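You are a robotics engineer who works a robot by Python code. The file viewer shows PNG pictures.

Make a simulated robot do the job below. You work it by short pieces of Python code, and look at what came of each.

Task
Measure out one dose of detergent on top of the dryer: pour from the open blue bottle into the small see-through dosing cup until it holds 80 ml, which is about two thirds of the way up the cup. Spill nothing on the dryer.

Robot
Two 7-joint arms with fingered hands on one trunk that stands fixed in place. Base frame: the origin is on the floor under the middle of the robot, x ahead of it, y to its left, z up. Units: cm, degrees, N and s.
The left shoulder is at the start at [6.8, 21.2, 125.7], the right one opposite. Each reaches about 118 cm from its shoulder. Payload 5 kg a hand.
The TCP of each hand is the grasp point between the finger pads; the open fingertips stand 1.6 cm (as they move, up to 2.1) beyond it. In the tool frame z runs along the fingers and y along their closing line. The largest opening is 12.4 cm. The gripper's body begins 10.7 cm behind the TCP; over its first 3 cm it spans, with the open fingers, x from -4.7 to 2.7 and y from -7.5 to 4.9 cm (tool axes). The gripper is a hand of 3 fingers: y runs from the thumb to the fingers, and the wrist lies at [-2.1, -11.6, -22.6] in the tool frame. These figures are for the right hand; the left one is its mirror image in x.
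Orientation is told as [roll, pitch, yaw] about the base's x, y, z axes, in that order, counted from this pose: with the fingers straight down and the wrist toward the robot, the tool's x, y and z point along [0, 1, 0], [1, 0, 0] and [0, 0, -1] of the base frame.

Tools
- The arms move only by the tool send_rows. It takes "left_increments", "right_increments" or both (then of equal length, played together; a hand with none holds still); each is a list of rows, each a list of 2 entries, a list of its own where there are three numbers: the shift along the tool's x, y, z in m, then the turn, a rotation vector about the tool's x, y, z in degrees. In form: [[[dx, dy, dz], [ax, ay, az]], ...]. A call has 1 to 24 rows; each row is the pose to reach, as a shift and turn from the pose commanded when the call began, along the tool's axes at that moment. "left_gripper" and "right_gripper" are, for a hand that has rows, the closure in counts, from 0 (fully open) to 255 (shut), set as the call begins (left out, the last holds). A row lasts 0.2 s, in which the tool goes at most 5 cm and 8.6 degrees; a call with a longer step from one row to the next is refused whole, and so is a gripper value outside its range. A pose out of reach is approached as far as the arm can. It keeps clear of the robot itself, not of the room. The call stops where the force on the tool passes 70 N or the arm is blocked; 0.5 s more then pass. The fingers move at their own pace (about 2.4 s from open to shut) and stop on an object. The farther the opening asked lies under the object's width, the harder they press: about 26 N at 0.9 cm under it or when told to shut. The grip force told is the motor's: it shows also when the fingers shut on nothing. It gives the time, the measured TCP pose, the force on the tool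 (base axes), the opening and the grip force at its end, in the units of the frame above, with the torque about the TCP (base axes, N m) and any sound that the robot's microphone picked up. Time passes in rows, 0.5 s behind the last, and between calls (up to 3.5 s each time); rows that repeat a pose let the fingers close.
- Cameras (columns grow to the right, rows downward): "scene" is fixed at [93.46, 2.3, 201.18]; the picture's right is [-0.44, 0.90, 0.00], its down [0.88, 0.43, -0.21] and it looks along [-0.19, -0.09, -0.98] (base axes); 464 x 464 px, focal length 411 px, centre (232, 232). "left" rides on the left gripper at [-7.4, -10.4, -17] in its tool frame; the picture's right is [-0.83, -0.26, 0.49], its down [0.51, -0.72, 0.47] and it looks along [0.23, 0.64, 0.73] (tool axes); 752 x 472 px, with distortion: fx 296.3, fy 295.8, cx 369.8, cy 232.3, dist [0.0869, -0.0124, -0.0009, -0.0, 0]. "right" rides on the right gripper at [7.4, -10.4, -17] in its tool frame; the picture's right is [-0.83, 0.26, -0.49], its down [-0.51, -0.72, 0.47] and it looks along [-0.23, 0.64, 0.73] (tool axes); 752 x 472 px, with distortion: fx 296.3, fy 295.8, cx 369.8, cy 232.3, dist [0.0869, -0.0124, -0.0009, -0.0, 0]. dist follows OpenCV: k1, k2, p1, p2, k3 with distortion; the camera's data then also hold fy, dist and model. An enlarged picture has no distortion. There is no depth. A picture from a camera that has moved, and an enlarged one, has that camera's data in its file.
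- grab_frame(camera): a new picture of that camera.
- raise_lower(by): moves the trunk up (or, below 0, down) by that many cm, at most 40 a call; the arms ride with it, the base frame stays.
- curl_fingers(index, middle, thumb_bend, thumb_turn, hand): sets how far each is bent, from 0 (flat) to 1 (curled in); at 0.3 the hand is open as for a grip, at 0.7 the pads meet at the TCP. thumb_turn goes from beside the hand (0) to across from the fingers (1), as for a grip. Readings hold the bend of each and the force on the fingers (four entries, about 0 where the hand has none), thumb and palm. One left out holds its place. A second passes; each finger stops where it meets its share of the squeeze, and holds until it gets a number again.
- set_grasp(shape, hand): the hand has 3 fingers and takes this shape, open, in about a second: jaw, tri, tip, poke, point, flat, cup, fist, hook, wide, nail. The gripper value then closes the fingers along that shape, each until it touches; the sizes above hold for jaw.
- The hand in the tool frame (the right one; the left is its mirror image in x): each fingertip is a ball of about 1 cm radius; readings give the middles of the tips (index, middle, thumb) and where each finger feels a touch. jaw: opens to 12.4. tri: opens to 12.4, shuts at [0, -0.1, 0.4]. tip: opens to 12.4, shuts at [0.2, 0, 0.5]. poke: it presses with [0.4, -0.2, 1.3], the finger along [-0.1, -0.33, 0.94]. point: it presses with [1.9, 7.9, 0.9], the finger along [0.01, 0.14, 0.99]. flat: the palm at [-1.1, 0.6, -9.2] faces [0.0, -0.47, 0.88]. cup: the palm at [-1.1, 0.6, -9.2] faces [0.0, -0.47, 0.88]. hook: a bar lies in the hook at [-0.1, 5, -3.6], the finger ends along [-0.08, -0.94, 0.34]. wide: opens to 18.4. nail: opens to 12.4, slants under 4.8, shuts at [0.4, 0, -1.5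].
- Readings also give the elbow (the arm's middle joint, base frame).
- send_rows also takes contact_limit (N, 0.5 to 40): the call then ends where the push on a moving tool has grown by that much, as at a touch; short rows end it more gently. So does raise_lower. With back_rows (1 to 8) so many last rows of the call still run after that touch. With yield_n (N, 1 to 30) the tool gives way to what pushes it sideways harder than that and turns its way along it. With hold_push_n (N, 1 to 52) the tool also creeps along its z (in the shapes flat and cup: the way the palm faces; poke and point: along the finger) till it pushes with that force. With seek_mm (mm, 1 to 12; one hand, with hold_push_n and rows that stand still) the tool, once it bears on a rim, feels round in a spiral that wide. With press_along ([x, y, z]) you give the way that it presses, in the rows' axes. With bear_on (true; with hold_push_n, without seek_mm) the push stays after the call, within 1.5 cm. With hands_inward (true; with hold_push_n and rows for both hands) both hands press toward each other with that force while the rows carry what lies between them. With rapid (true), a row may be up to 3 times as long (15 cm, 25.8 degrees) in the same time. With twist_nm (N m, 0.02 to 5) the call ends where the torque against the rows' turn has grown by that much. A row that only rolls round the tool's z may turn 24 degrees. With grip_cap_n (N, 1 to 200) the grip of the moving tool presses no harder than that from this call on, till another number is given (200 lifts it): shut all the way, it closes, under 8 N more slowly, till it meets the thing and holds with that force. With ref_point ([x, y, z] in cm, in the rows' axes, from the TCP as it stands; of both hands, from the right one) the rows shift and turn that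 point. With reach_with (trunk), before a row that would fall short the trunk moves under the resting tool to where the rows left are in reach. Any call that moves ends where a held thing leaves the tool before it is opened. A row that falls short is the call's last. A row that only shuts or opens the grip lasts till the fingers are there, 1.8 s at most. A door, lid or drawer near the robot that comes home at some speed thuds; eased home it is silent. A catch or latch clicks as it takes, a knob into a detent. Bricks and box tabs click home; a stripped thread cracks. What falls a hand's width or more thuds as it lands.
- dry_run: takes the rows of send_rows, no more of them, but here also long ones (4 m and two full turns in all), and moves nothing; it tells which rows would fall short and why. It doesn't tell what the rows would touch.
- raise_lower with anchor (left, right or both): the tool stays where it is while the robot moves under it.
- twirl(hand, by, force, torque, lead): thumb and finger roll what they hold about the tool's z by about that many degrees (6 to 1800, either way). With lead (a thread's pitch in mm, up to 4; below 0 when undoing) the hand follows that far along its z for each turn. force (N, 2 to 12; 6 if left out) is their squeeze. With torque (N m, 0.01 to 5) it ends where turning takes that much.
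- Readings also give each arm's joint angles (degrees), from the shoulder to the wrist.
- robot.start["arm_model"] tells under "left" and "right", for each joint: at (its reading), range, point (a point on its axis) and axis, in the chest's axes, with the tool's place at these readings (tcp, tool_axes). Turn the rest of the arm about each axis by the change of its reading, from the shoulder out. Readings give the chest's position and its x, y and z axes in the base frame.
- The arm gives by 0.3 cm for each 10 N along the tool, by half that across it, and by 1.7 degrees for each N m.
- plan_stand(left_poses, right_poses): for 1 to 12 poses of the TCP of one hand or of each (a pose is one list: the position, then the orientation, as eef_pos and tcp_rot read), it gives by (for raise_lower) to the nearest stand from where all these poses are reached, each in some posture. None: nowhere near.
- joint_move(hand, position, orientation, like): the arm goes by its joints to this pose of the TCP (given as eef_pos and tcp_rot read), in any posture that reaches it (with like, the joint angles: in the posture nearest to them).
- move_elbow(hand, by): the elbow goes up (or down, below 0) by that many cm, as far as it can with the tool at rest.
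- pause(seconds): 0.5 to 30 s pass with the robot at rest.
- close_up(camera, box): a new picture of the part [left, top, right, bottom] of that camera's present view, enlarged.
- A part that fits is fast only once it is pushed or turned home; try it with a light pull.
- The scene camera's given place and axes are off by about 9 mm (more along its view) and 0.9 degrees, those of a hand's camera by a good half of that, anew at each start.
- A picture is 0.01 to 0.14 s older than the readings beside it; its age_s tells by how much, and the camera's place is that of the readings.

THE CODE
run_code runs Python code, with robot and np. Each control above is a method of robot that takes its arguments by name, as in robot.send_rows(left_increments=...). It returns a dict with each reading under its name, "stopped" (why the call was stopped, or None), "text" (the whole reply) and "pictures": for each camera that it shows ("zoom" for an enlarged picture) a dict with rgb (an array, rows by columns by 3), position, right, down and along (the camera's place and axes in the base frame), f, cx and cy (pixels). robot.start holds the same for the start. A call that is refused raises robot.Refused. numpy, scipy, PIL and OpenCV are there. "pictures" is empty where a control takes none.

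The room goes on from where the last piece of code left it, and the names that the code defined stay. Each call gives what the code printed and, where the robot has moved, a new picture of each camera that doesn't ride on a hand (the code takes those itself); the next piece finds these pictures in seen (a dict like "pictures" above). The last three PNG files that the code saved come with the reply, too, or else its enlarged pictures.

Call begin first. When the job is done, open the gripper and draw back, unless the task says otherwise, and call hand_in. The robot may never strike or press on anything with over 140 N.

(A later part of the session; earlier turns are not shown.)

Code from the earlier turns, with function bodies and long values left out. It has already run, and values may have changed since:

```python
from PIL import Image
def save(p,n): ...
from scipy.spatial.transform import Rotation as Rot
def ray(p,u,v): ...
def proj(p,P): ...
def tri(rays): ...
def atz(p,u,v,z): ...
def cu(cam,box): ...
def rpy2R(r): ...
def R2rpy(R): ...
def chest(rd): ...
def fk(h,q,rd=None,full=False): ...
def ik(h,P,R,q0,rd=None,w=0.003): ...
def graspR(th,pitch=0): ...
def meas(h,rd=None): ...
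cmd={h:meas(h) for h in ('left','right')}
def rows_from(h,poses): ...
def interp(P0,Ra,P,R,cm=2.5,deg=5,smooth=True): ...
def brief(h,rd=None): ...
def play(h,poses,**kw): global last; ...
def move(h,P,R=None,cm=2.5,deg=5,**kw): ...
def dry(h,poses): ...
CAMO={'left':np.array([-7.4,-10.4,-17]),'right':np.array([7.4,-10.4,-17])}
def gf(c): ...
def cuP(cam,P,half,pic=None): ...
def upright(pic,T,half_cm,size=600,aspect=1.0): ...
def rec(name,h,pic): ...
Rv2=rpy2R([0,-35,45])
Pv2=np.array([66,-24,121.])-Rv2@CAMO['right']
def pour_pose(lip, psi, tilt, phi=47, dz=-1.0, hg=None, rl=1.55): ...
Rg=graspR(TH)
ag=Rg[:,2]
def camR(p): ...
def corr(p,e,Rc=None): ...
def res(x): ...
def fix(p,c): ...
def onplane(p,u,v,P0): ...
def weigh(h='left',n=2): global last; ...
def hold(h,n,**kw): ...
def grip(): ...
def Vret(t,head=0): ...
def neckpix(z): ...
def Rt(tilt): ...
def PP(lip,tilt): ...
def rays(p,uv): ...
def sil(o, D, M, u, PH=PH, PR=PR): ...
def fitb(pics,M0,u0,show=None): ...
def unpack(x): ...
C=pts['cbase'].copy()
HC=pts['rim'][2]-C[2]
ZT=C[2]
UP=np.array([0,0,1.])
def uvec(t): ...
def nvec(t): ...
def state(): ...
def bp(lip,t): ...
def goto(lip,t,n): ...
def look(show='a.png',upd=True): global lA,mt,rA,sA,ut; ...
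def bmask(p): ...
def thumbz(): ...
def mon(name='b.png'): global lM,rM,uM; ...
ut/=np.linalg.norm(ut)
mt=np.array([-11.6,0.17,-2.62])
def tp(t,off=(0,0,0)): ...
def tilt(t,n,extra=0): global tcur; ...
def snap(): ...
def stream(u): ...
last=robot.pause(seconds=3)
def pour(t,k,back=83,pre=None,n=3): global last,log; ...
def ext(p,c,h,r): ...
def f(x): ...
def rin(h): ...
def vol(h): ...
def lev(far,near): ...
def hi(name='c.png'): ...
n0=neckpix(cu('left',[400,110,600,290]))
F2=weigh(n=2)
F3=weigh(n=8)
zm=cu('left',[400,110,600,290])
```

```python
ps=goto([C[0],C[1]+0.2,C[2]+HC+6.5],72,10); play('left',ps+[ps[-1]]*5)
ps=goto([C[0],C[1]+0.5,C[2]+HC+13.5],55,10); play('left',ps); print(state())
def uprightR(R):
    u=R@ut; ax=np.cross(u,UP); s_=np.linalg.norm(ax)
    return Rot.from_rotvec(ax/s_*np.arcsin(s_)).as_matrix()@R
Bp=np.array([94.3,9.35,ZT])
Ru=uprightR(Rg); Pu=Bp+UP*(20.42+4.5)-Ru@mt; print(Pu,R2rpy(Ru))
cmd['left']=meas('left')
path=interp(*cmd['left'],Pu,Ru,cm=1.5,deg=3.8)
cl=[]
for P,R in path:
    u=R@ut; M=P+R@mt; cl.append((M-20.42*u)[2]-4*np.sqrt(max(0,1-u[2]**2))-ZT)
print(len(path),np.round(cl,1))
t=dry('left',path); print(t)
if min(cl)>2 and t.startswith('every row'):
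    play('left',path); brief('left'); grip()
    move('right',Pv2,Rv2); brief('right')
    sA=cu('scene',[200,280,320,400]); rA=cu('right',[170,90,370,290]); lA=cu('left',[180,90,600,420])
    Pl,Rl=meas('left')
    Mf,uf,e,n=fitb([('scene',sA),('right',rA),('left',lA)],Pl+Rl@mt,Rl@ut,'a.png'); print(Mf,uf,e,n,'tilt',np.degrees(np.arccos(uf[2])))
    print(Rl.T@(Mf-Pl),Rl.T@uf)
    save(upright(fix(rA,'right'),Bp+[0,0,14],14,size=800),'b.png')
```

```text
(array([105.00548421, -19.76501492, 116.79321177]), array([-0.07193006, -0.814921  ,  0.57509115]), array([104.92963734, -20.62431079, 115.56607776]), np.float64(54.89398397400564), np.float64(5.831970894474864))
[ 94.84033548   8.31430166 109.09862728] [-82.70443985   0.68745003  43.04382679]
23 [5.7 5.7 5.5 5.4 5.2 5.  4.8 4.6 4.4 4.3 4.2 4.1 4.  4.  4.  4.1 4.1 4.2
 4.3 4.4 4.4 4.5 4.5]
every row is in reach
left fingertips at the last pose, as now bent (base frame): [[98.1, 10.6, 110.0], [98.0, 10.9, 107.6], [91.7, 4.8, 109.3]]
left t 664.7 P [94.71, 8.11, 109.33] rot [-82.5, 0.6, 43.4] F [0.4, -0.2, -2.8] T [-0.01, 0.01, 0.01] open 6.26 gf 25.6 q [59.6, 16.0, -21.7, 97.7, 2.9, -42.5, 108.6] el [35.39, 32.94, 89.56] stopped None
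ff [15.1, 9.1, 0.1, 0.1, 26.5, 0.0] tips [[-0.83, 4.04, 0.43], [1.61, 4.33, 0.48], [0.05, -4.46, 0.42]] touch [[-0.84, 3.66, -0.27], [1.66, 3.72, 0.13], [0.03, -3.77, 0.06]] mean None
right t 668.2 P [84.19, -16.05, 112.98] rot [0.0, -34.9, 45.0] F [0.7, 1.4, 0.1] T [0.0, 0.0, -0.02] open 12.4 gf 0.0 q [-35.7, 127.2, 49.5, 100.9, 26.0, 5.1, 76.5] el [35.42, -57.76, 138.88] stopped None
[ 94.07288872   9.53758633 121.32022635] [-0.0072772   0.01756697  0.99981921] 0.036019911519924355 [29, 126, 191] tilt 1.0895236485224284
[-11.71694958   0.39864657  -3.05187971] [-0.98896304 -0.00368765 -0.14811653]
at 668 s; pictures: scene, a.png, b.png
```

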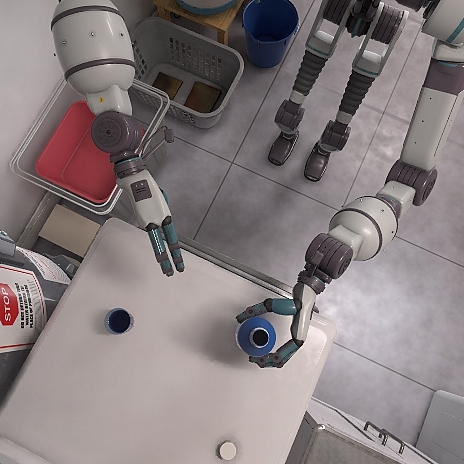

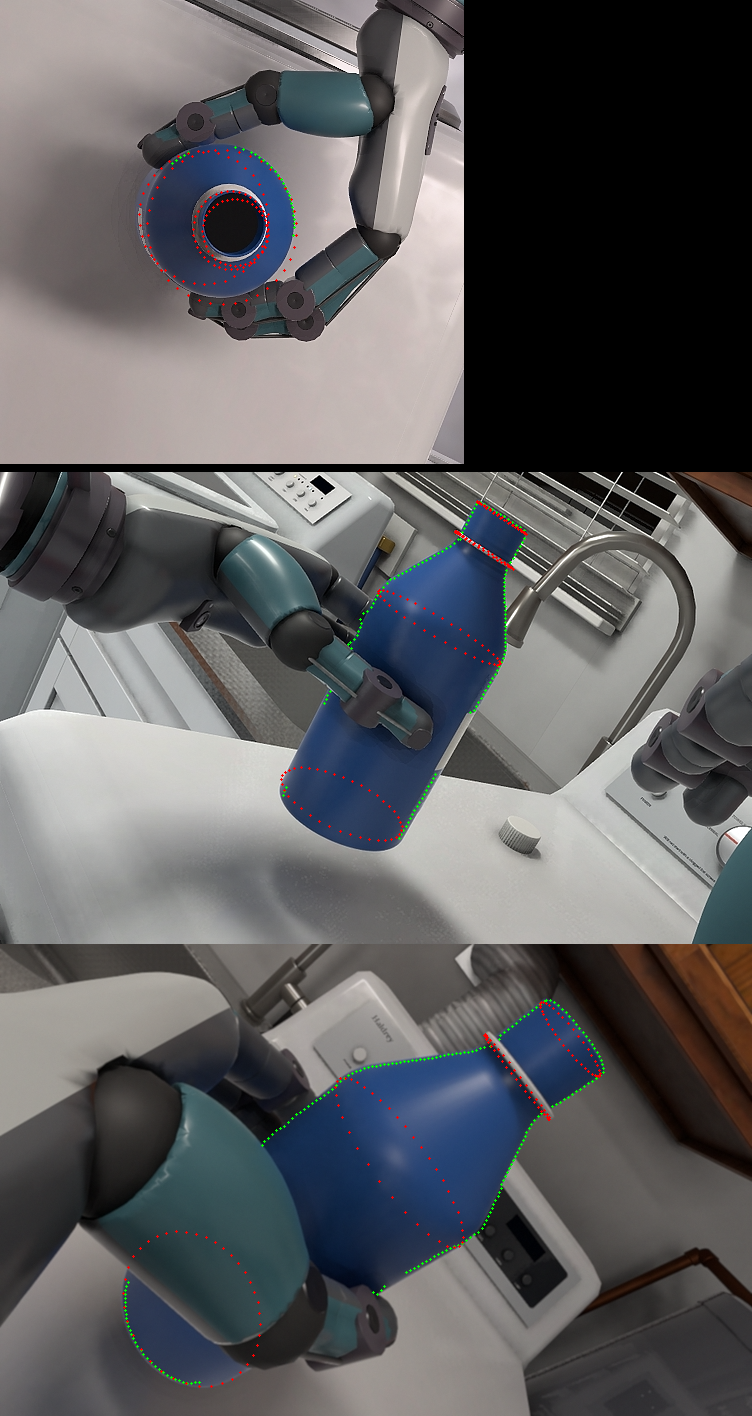

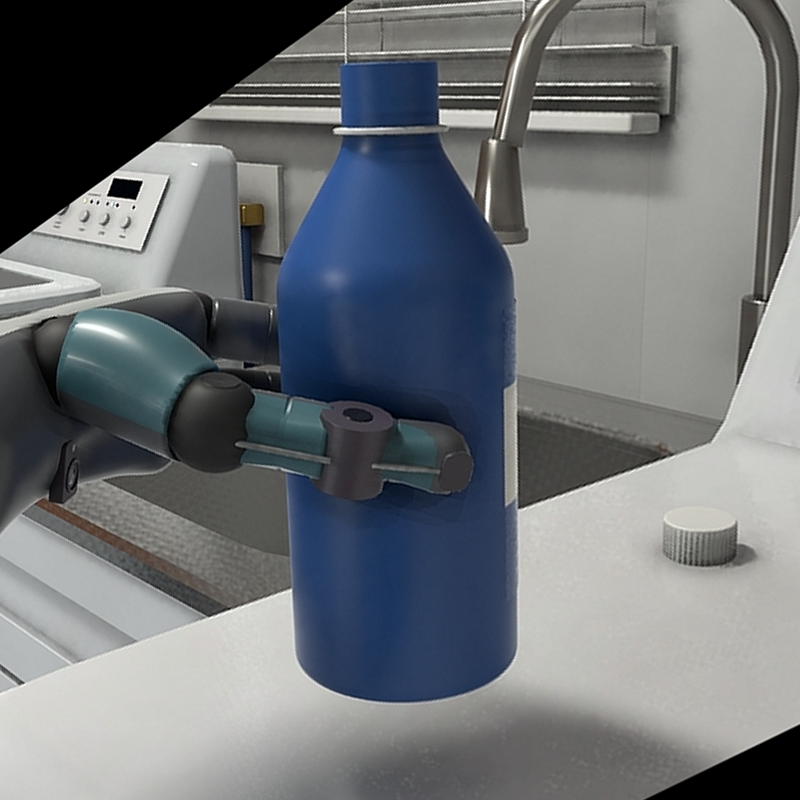

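```python
F4=weigh(n=3); print('lost g',(3.877+F4[2])/9.81*1000)
sA=cu('scene',[200,280,320,400]); rA=cu('right',[170,90,370,290]); lA=cu('left',[180,90,600,420])
Pl,Rl=meas('left')
Mf,uf,e,n=fitb([('scene',sA),('right',rA),('left',lA)],Mf,uf); print(Mf,uf,e,n,'tilt',np.degrees(np.arccos(uf[2])))
mt=Rl.T@(Mf-Pl); ut=Rl.T@uf
cmd['left']=meas('left')
Ru=uprightR(Rl); Pu=Bp+UP*(20.42+1.5)-Ru@mt; print(Pu,R2rpy(Ru))
move('left',Pu,Ru,cm=0.6,deg=1); brief('left')
rA=cu('right',[170,90,370,290]); save(upright(fix(rA,'right'),Bp+[0,0,11],14,size=800),'b.png')
ps=[(Pu-UP*0.12*(i+1),Ru) for i in range(20)]
play('left',ps,contact_limit=3); brief('left')
hold('left',6); grip()
rA=cu('right',[170,90,370,290]); save(upright(fix(rA,'right'),Bp+[0,0,11],14,size=800),'c.png')
```

```text
weigh [[0.02, 0.04, -3.02], [0.0, -0.02, -3.07], [0.02, 0.04, -3.06]] mean [ 0.013  0.02  -3.05 ]
lost g 84.30173292558608
[ 94.03363992   9.52057935 121.31654599] [-0.00790869  0.01926258  0.99978318] 0.042048016078237826 [31, 120, 191] tilt 1.1931521699150651
[ 94.88135151   8.13082576 105.90729719] [-81.38668731   0.17080443  43.40748897]
left t 760.2 P [94.76, 8.23, 105.84] rot [-81.6, 0.4, 43.3] F [0.1, 0.3, -3.0] T [-0.05, -0.04, -0.01] open 6.24 gf 25.4 q [57.8, 16.0, -22.1, 96.1, 1.5, -39.7, 108.7] el [34.14, 33.01, 88.39] stopped None
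STOPPED stopped in row 16 (left hand): the force on the tool changed by as much as was asked; the commanded pose now lies on the row's line, as far along as the tool got
left t 763.8 P [94.89, 8.23, 104.32] rot [-81.6, 0.3, 43.2] F [0.5, 0.4, -2.3] T [0.06, -0.04, 0.0] open 6.24 gf 26.3 q [56.8, 15.5, -21.7, 95.3, 0.9, -38.1, 108.3] el [33.69, 32.47, 87.62] stopped stopped in row 16 (left hand): the force on the tool changed by as much as was asked; the commanded pose now lies on the row's line, as far along as the tool got
ff [15.9, 8.8, 0.1, 0.1, 26.6, 0.1] tips [[-0.82, 3.91, 0.46], [1.51, 4.31, 0.54], [-0.11, -4.52, 0.45]] touch [[-0.85, 3.57, -0.23], [1.56, 3.78, 0.18], [-0.02, -3.81, 0.09]] mean [0.13, -0.06, -2.02]
at 765 s; pictures: scene, b.png, c.png
```

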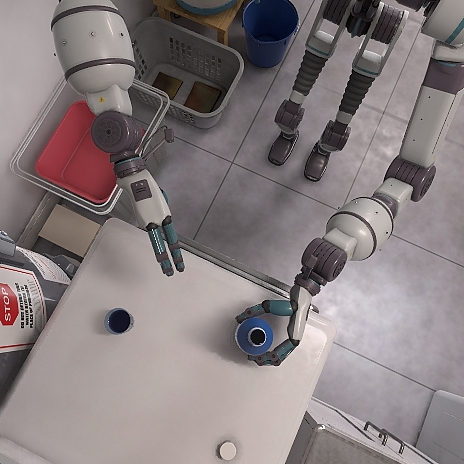

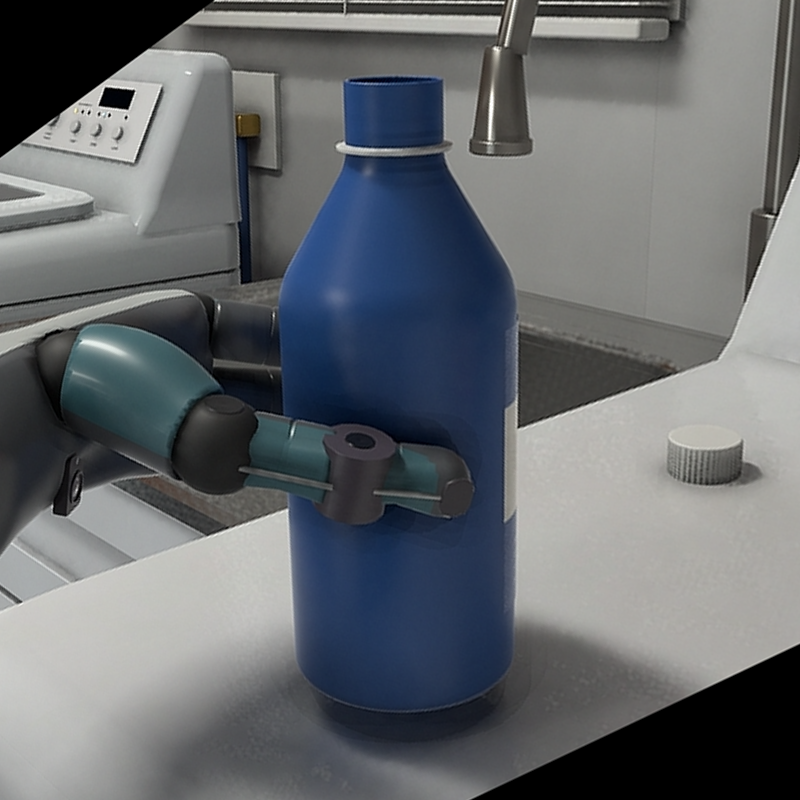

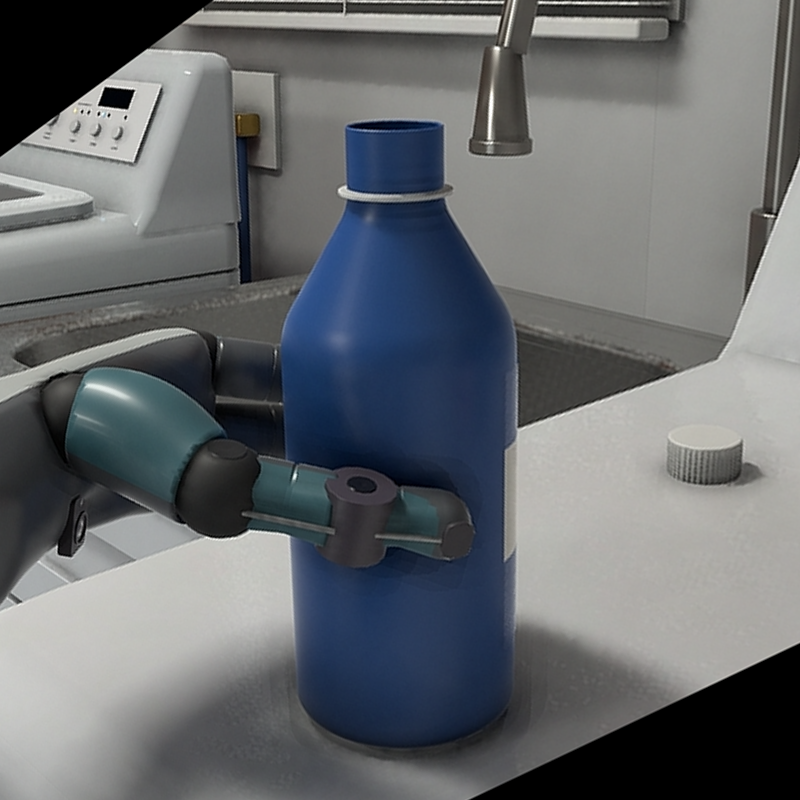

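```python
P,R=cmd['left']
play('left',[(P-UP*0.05,R),(P-UP*0.1,R)]+[(P-UP*0.1,R)]*5); grip()
hold('left',6,left_gripper=255,grip_cap_n=3); grip()
hold('left',10,left_gripper=0); brief('left'); grip()
rA=cu('right',[170,90,370,290]); save(upright(fix(rA,'right'),Bp+[0,0,11],14,size=800),'b.png')
save(cu('scene',[200,280,320,400]),'a.png')
```

```text
ff [15.8, 8.7, 0.0, 0.1, 26.7, 0.1] tips [[-0.82, 3.91, 0.46], [1.51, 4.31, 0.54], [-0.11, -4.52, 0.45]] touch [[-0.77, 3.61, -0.26], [1.66, 3.71, 0.16], [-0.05, -3.85, 0.04]] mean [-0.16, -0.07, -0.79]
ff [2.9, 2.4, 0.0, 0.0, 6.3, 0.0] tips [[-0.92, 4.07, 0.49], [1.61, 4.37, 0.44], [0.01, -4.61, 0.41]] touch [[-0.83, 3.57, -0.29], [1.66, 3.66, 0.15], [0.0, -3.82, 0.04]] mean [-0.15, 0.48, -0.09]
left t 775.5 P [94.91, 8.24, 104.1] rot [-81.6, 0.4, 43.2] F [-0.5, -0.7, 0.6] T [0.01, 0.0, 0.05] open 11.79 gf 0.1 q [56.8, 15.5, -21.7, 95.0, 1.0, -37.9, 108.3] el [33.6, 32.75, 87.67] stopped None
ff [0.1, 0.0, 0.1, 0.1, 0.1, 0.0] tips [[-0.85, 6.88, 0.35], [1.51, 7.07, 0.55], [-0.02, -7.16, 0.18]] touch None mean [0.02, 0.01, 0.04]
at 777 s; pictures: scene, b.png, a.png
```

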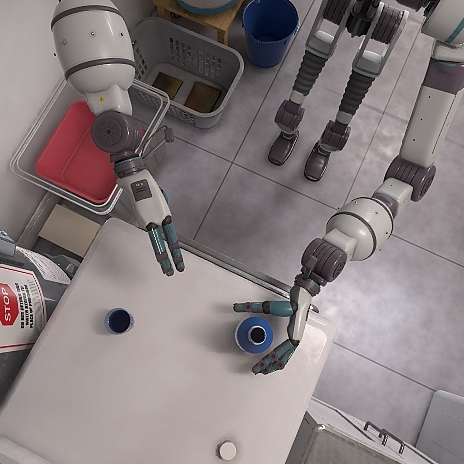

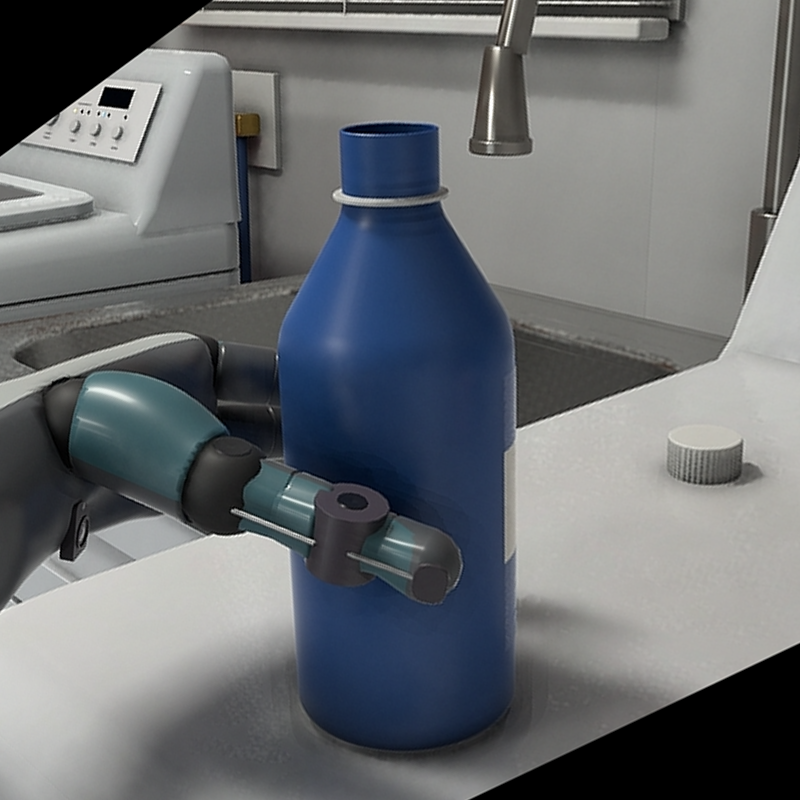

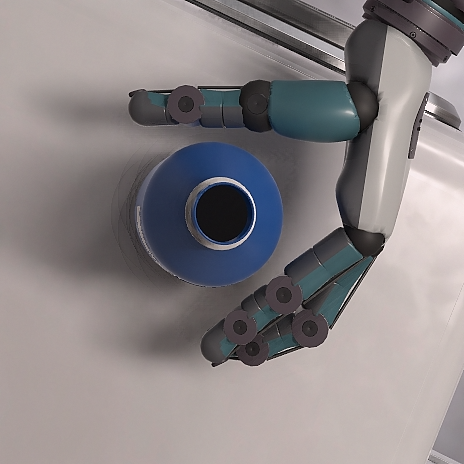

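```python
hold('left',3,left_gripper=0)
P,R=cmd['left']
move('left',P-15*ag+UP*1.0,R,cm=1.2,contact_limit=5); brief('left')
move('left',[72,30,118],Rg); brief('left')
cmd['right']=meas('right')
Rs=rpy2R([0,-80,-8]); Ps=np.array([62,-21.2,103.])-Rs@CAMO['right']; print(Ps)
Pmid=Ps+[0,0,10]
path=interp(*cmd['right'],Pmid,Rs)+interp(Pmid,Rs,Ps,Rs)+interp(Ps,Rs,Ps+[16,0,0],Rs)
print(dry('right',path))
q=np.array(last['right_joint angles'])
for P,R in path[::4]+[path[-1]]:
    q,e=ik('right',P,R,q); pt=fk('right',q,full=True)[2]; print(P.round(0),q.round(0),round(e,2),pt[3].round(0),pt[5].round(0))
```

```text
left t 786.4 P [84.66, 19.05, 105.33] rot [-81.6, 0.4, 43.3] F [-0.2, 0.6, 0.1] T [0.01, -0.02, -0.04] open 11.79 gf 0.0 q [45.3, 29.2, -15.1, 111.8, 10.4, -40.2, 108.8] el [24.04, 43.95, 86.87] stopped None
left t 789.6 P [71.97, 29.98, 117.96] rot [-89.7, 0.3, 43.3] F [-0.4, 0.5, 0.3] T [0.03, 0.0, 0.0] open 11.79 gf 0.0 q [32.4, 44.2, 3.3, 129.6, 23.9, -40.3, 116.2] el [14.55, 54.81, 91.83] stopped None
[ 79.33728722 -31.10932085 110.28998161]
every row is in reach
right fingertips at the last pose, as now bent (base frame): [[97.0, -30.4, 117.2], [96.7, -32.9, 117.3], [94.2, -30.9, 103.2]]
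[ 84. -16. 113.] [-36. 127.  50. 101.  26.   5.  76.] 0.0 [ 35. -58. 138.] [ 70. -34. 125.]
[ 83. -18. 114.] [-49. 119.  67. 107.  17.  -7.  76.] 0.0 [ 32. -62. 131.] [ 66. -34. 124.]
[ 82. -22. 116.] [-64. 112.  83. 115. -15. -24.  99.] 0.0 [ 28. -64. 125.] [ 60. -34. 121.]
[ 81. -26. 118.] [-64. 111.  78. 121. -34. -48. 112.] 0.0 [ 27. -65. 125.] [ 56. -32. 117.]
[ 80. -30. 120.] [-64. 112.  73. 123. -41. -68. 115.] 0.0 [ 28. -64. 125.] [ 55. -31. 114.]
[ 79. -31. 120.] [-64. 114.  72. 122. -43. -76. 115.] 0.0 [ 29. -64. 125.] [ 55. -30. 113.]
[ 79. -31. 113.] [-64. 117.  62. 119. -48. -82. 122.] 0.0 [ 31. -62. 124.] [ 55. -30. 105.]
[ 81. -31. 110.] [-64. 120.  59. 115. -49. -84. 125.] 0.0 [ 33. -61. 124.] [ 57. -30. 103.]
[ 90. -31. 110.] [-64. 127.  61. 102. -46. -79. 130.] 0.0 [ 38. -57. 124.] [ 65. -30. 103.]
[ 95. -31. 110.] [-64. 132.  61.  92. -44. -75. 134.] 0.0 [ 41. -55. 124.] [ 71. -30. 103.]
[ 95. -31. 110.] [-64. 132.  61.  92. -44. -75. 134.] 0.0 [ 41. -54. 124.] [ 71. -30. 103.]
at 790 s; pictures: scene
```

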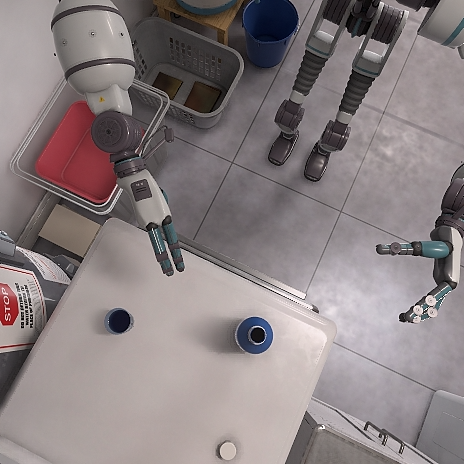

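```python
move('right',Pmid,Rs); move('right',Ps,Rs); hold('right',4); brief('right')
def side(name):
    p=gf('right'); d=np.linalg.norm(p['position']-(C+[0,0,3.2]))
    z=cuP('right',C+[0,0,3.2],max(40,296*6.2/d*1.25),p); u=upright(fix(z,'right'),C+[0,0,3.2],4.2,size=1050,aspect=0.9)
    im=np.clip((u['rgb'].astype(float)-25)*1.6,0,255).astype(np.uint8); Image.fromarray(im).save(name); print(u['position'],u['f']); return p,z,u
pS1,zS1,uS1=side('a.png')
move('right',Ps+[16,0,0],Rs,cm=1.5,contact_limit=6); hold('right',4); brief('right')
pS2,zS2,uS2=side('b.png'); save(pS2,'c.png')
```

```text
right t 799.3 P [79.2, -31.08, 110.28] rot [-0.1, -80.1, -7.9] F [0.1, -0.4, 0.5] T [-0.03, 0.04, 0.01] open 12.41 gf 0.3 q [-52.3, 124.4, 42.2, 117.0, -44.8, -91.6, 130.6] el [35.68, -59.39, 129.69] stopped None
[ 61.90004712 -21.06000884 102.84600069] 5390.578964612462
right t 808.7 P [95.18, -31.05, 110.24] rot [-0.1, -80.1, -7.9] F [-0.6, 0.2, 0.3] T [0.01, 0.01, -0.03] open 12.41 gf 0.0 q [-55.4, 136.4, 47.0, 92.8, -38.1, -80.8, 139.8] el [43.22, -52.41, 128.76] stopped None
[ 77.62957919 -21.20940544 102.7463336 ] 3433.735486895634
at 809 s; pictures: scene, a.png, b.png, c.png
```

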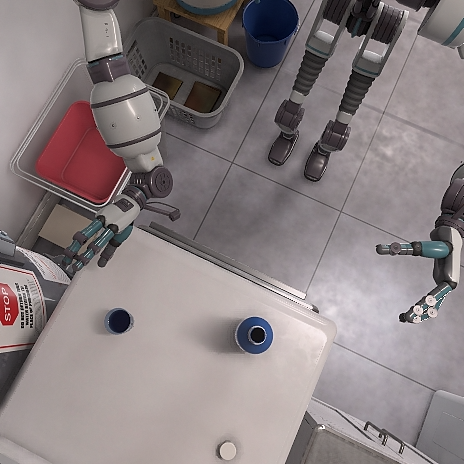

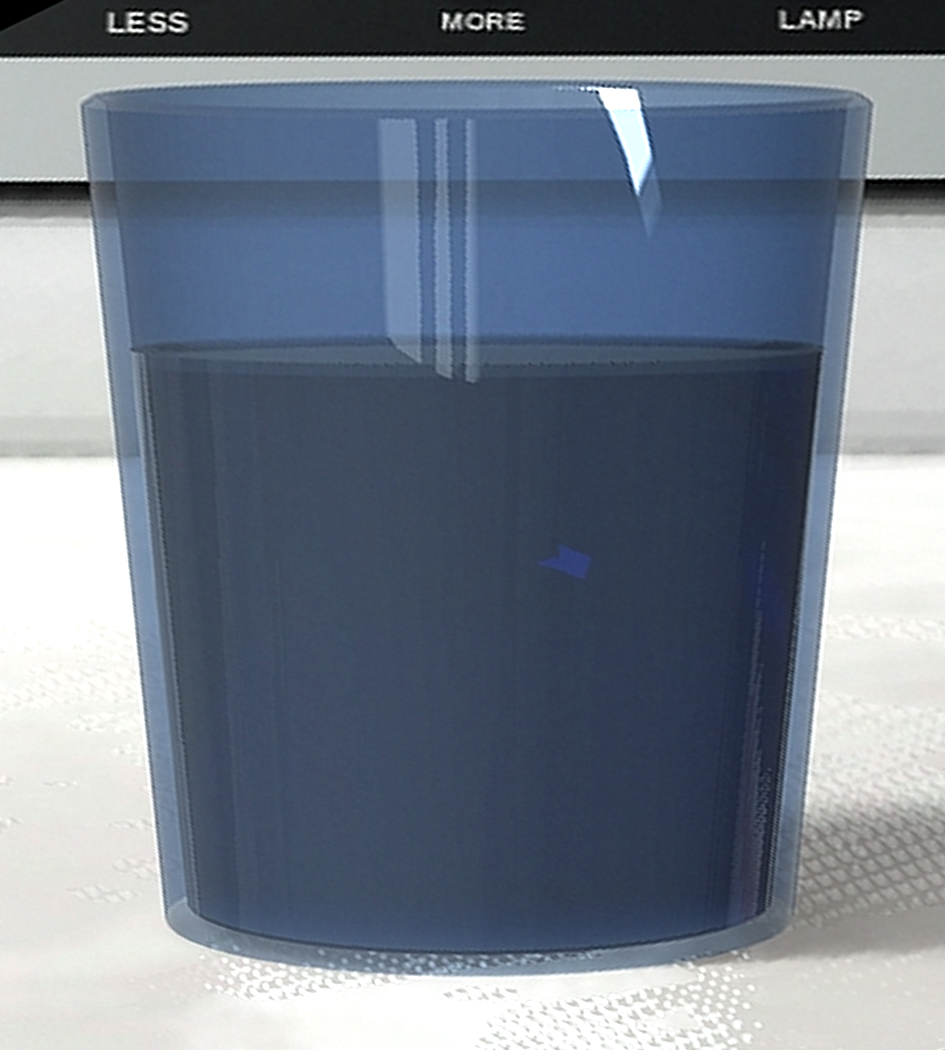

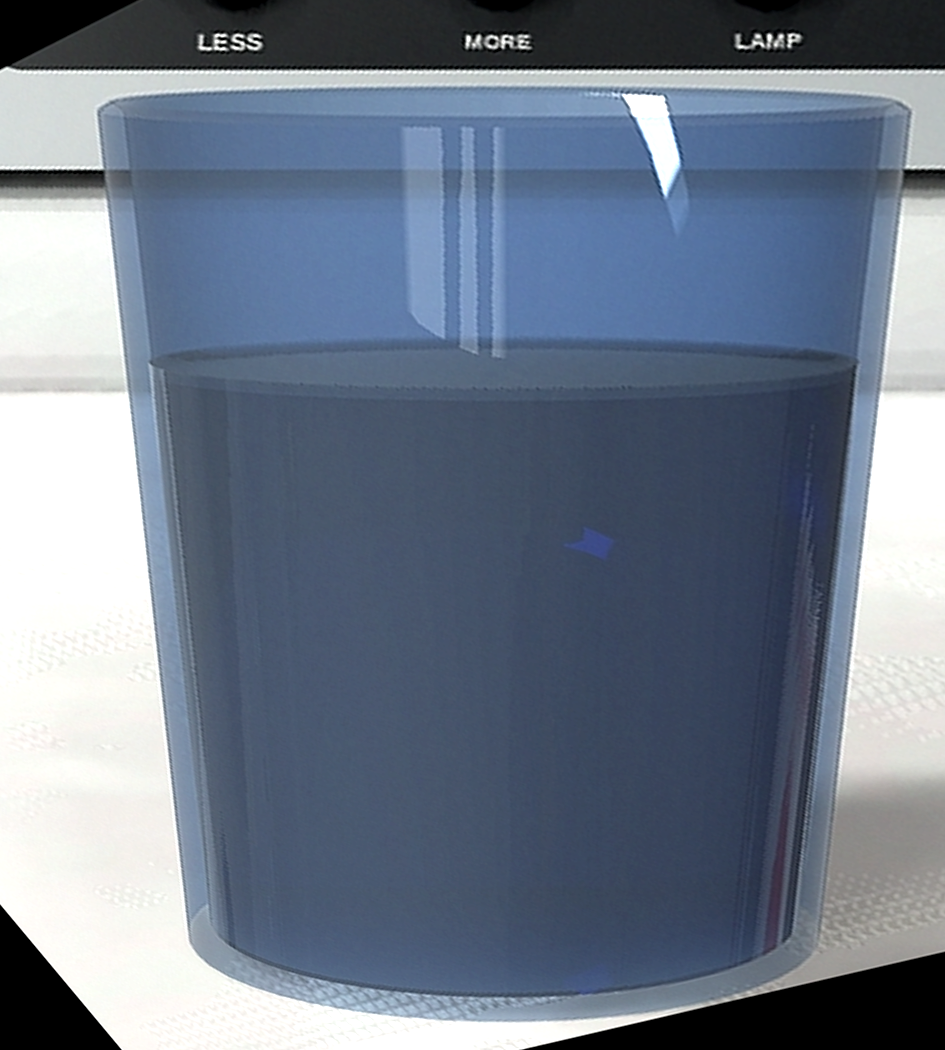

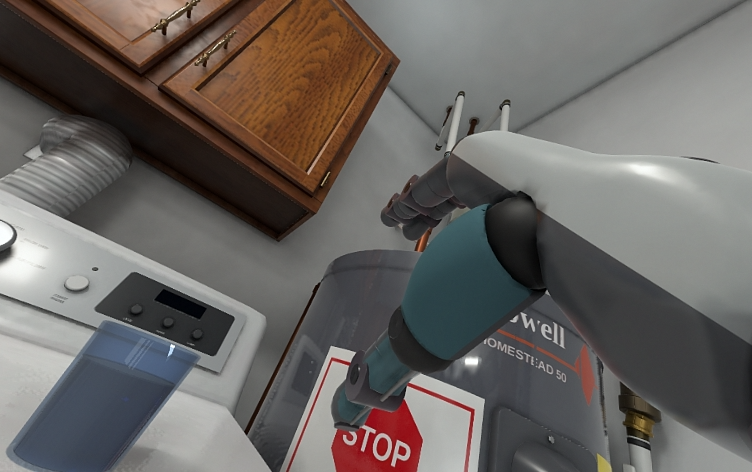

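```python
move('right',Ps+[0,0,10],Rs)
Rv3=rpy2R([0,-25,15]); Pv3=np.array([62,-30,132.])-Rv3@CAMO['right']; print(Pv3)
t=dry('right',interp(*cmd['right'],Pv3,Rv3)); print(t)
if t.startswith('every row'): move('right',Pv3,Rv3)
brief('right'); brief('left')
last=robot.pause(seconds=3)
a=cu('scene',[70,270,190,390]); b=cu('scene',[150,270,310,430])
Image.fromarray(np.hstack([a['rgb'],b['rgb']]).astype(np.uint8)).save('a.png')
p=gf('right'); save(p,'b.png')
save(cuP('right',C+[0,4,2],80,p),'c.png')
```

```text
[ 79.95939655 -32.84883793 120.98799754]
every row is in reach
right fingertips at the last pose, as now bent (base frame): [[86.0, -30.2, 123.6], [86.8, -32.6, 123.6], [73.6, -34.5, 117.7]]
right t 818.4 P [79.87, -32.88, 120.97] rot [0.3, -25.2, 14.8] F [-0.3, -0.4, -0.6] T [-0.02, 0.01, 0.01] open 12.41 gf 0.0 q [1.3, 134.1, 12.2, 110.4, 37.9, -9.8, 92.1] el [23.9, -55.35, 155.26] stopped None
left t 818.4 P [71.92, 29.93, 118.13] rot [-89.9, -0.1, 43.3] F [0.2, 0.1, 0.8] T [0.05, 0.01, 0.01] open 11.79 gf 0.0 q [32.2, 43.8, 3.4, 129.5, 23.8, -39.9, 115.9] el [14.22, 54.43, 92.03] stopped None
at 823 s; pictures: scene, a.png, b.png, c.png
```

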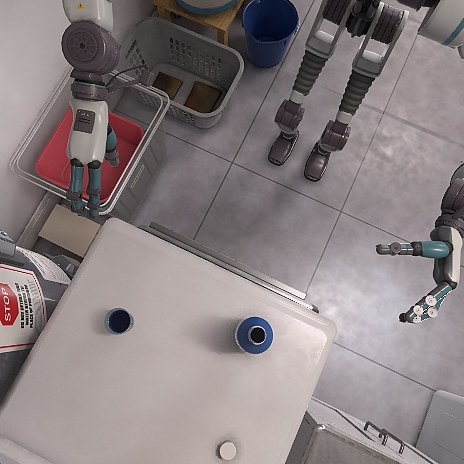

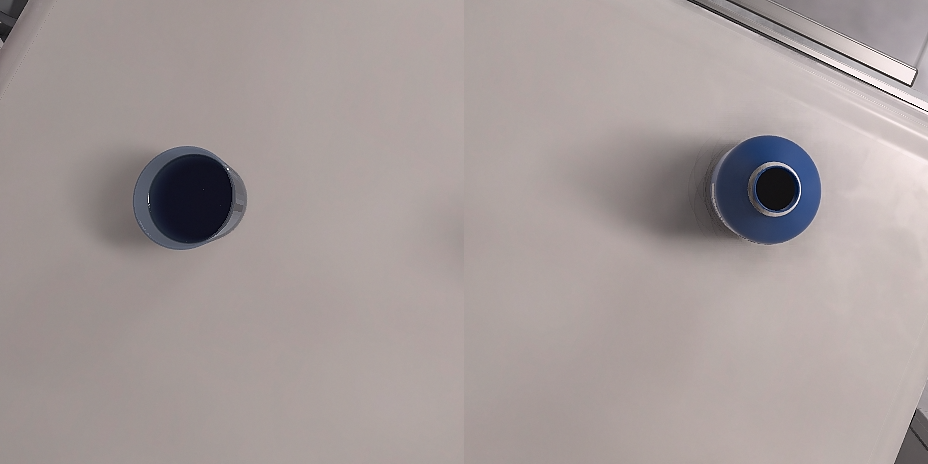

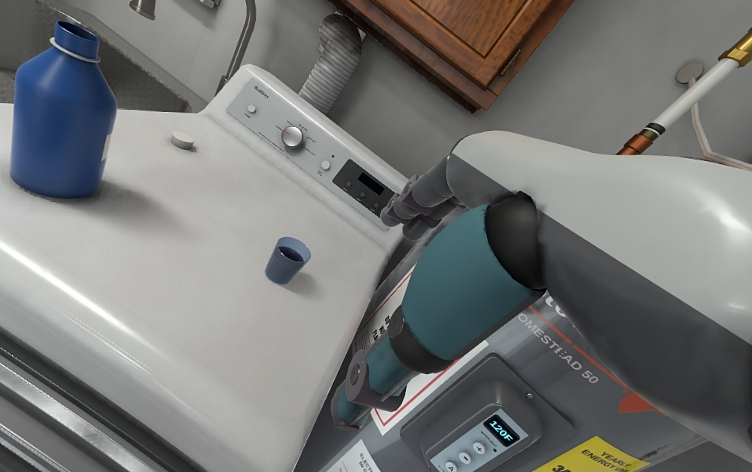

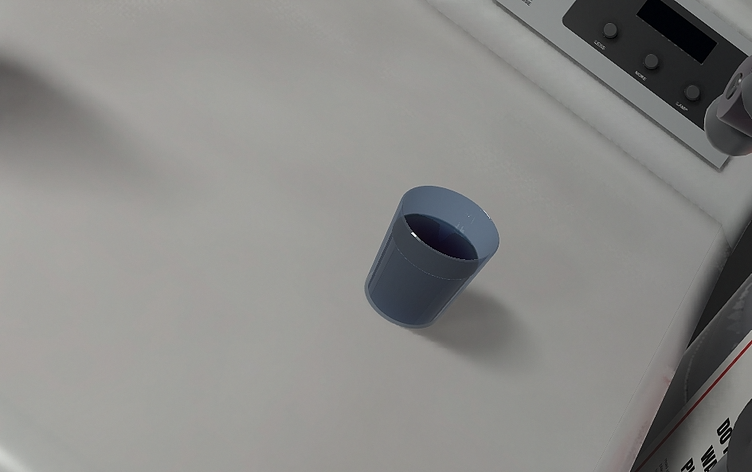

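Request:
hand_in()

```text
Handed in.
```

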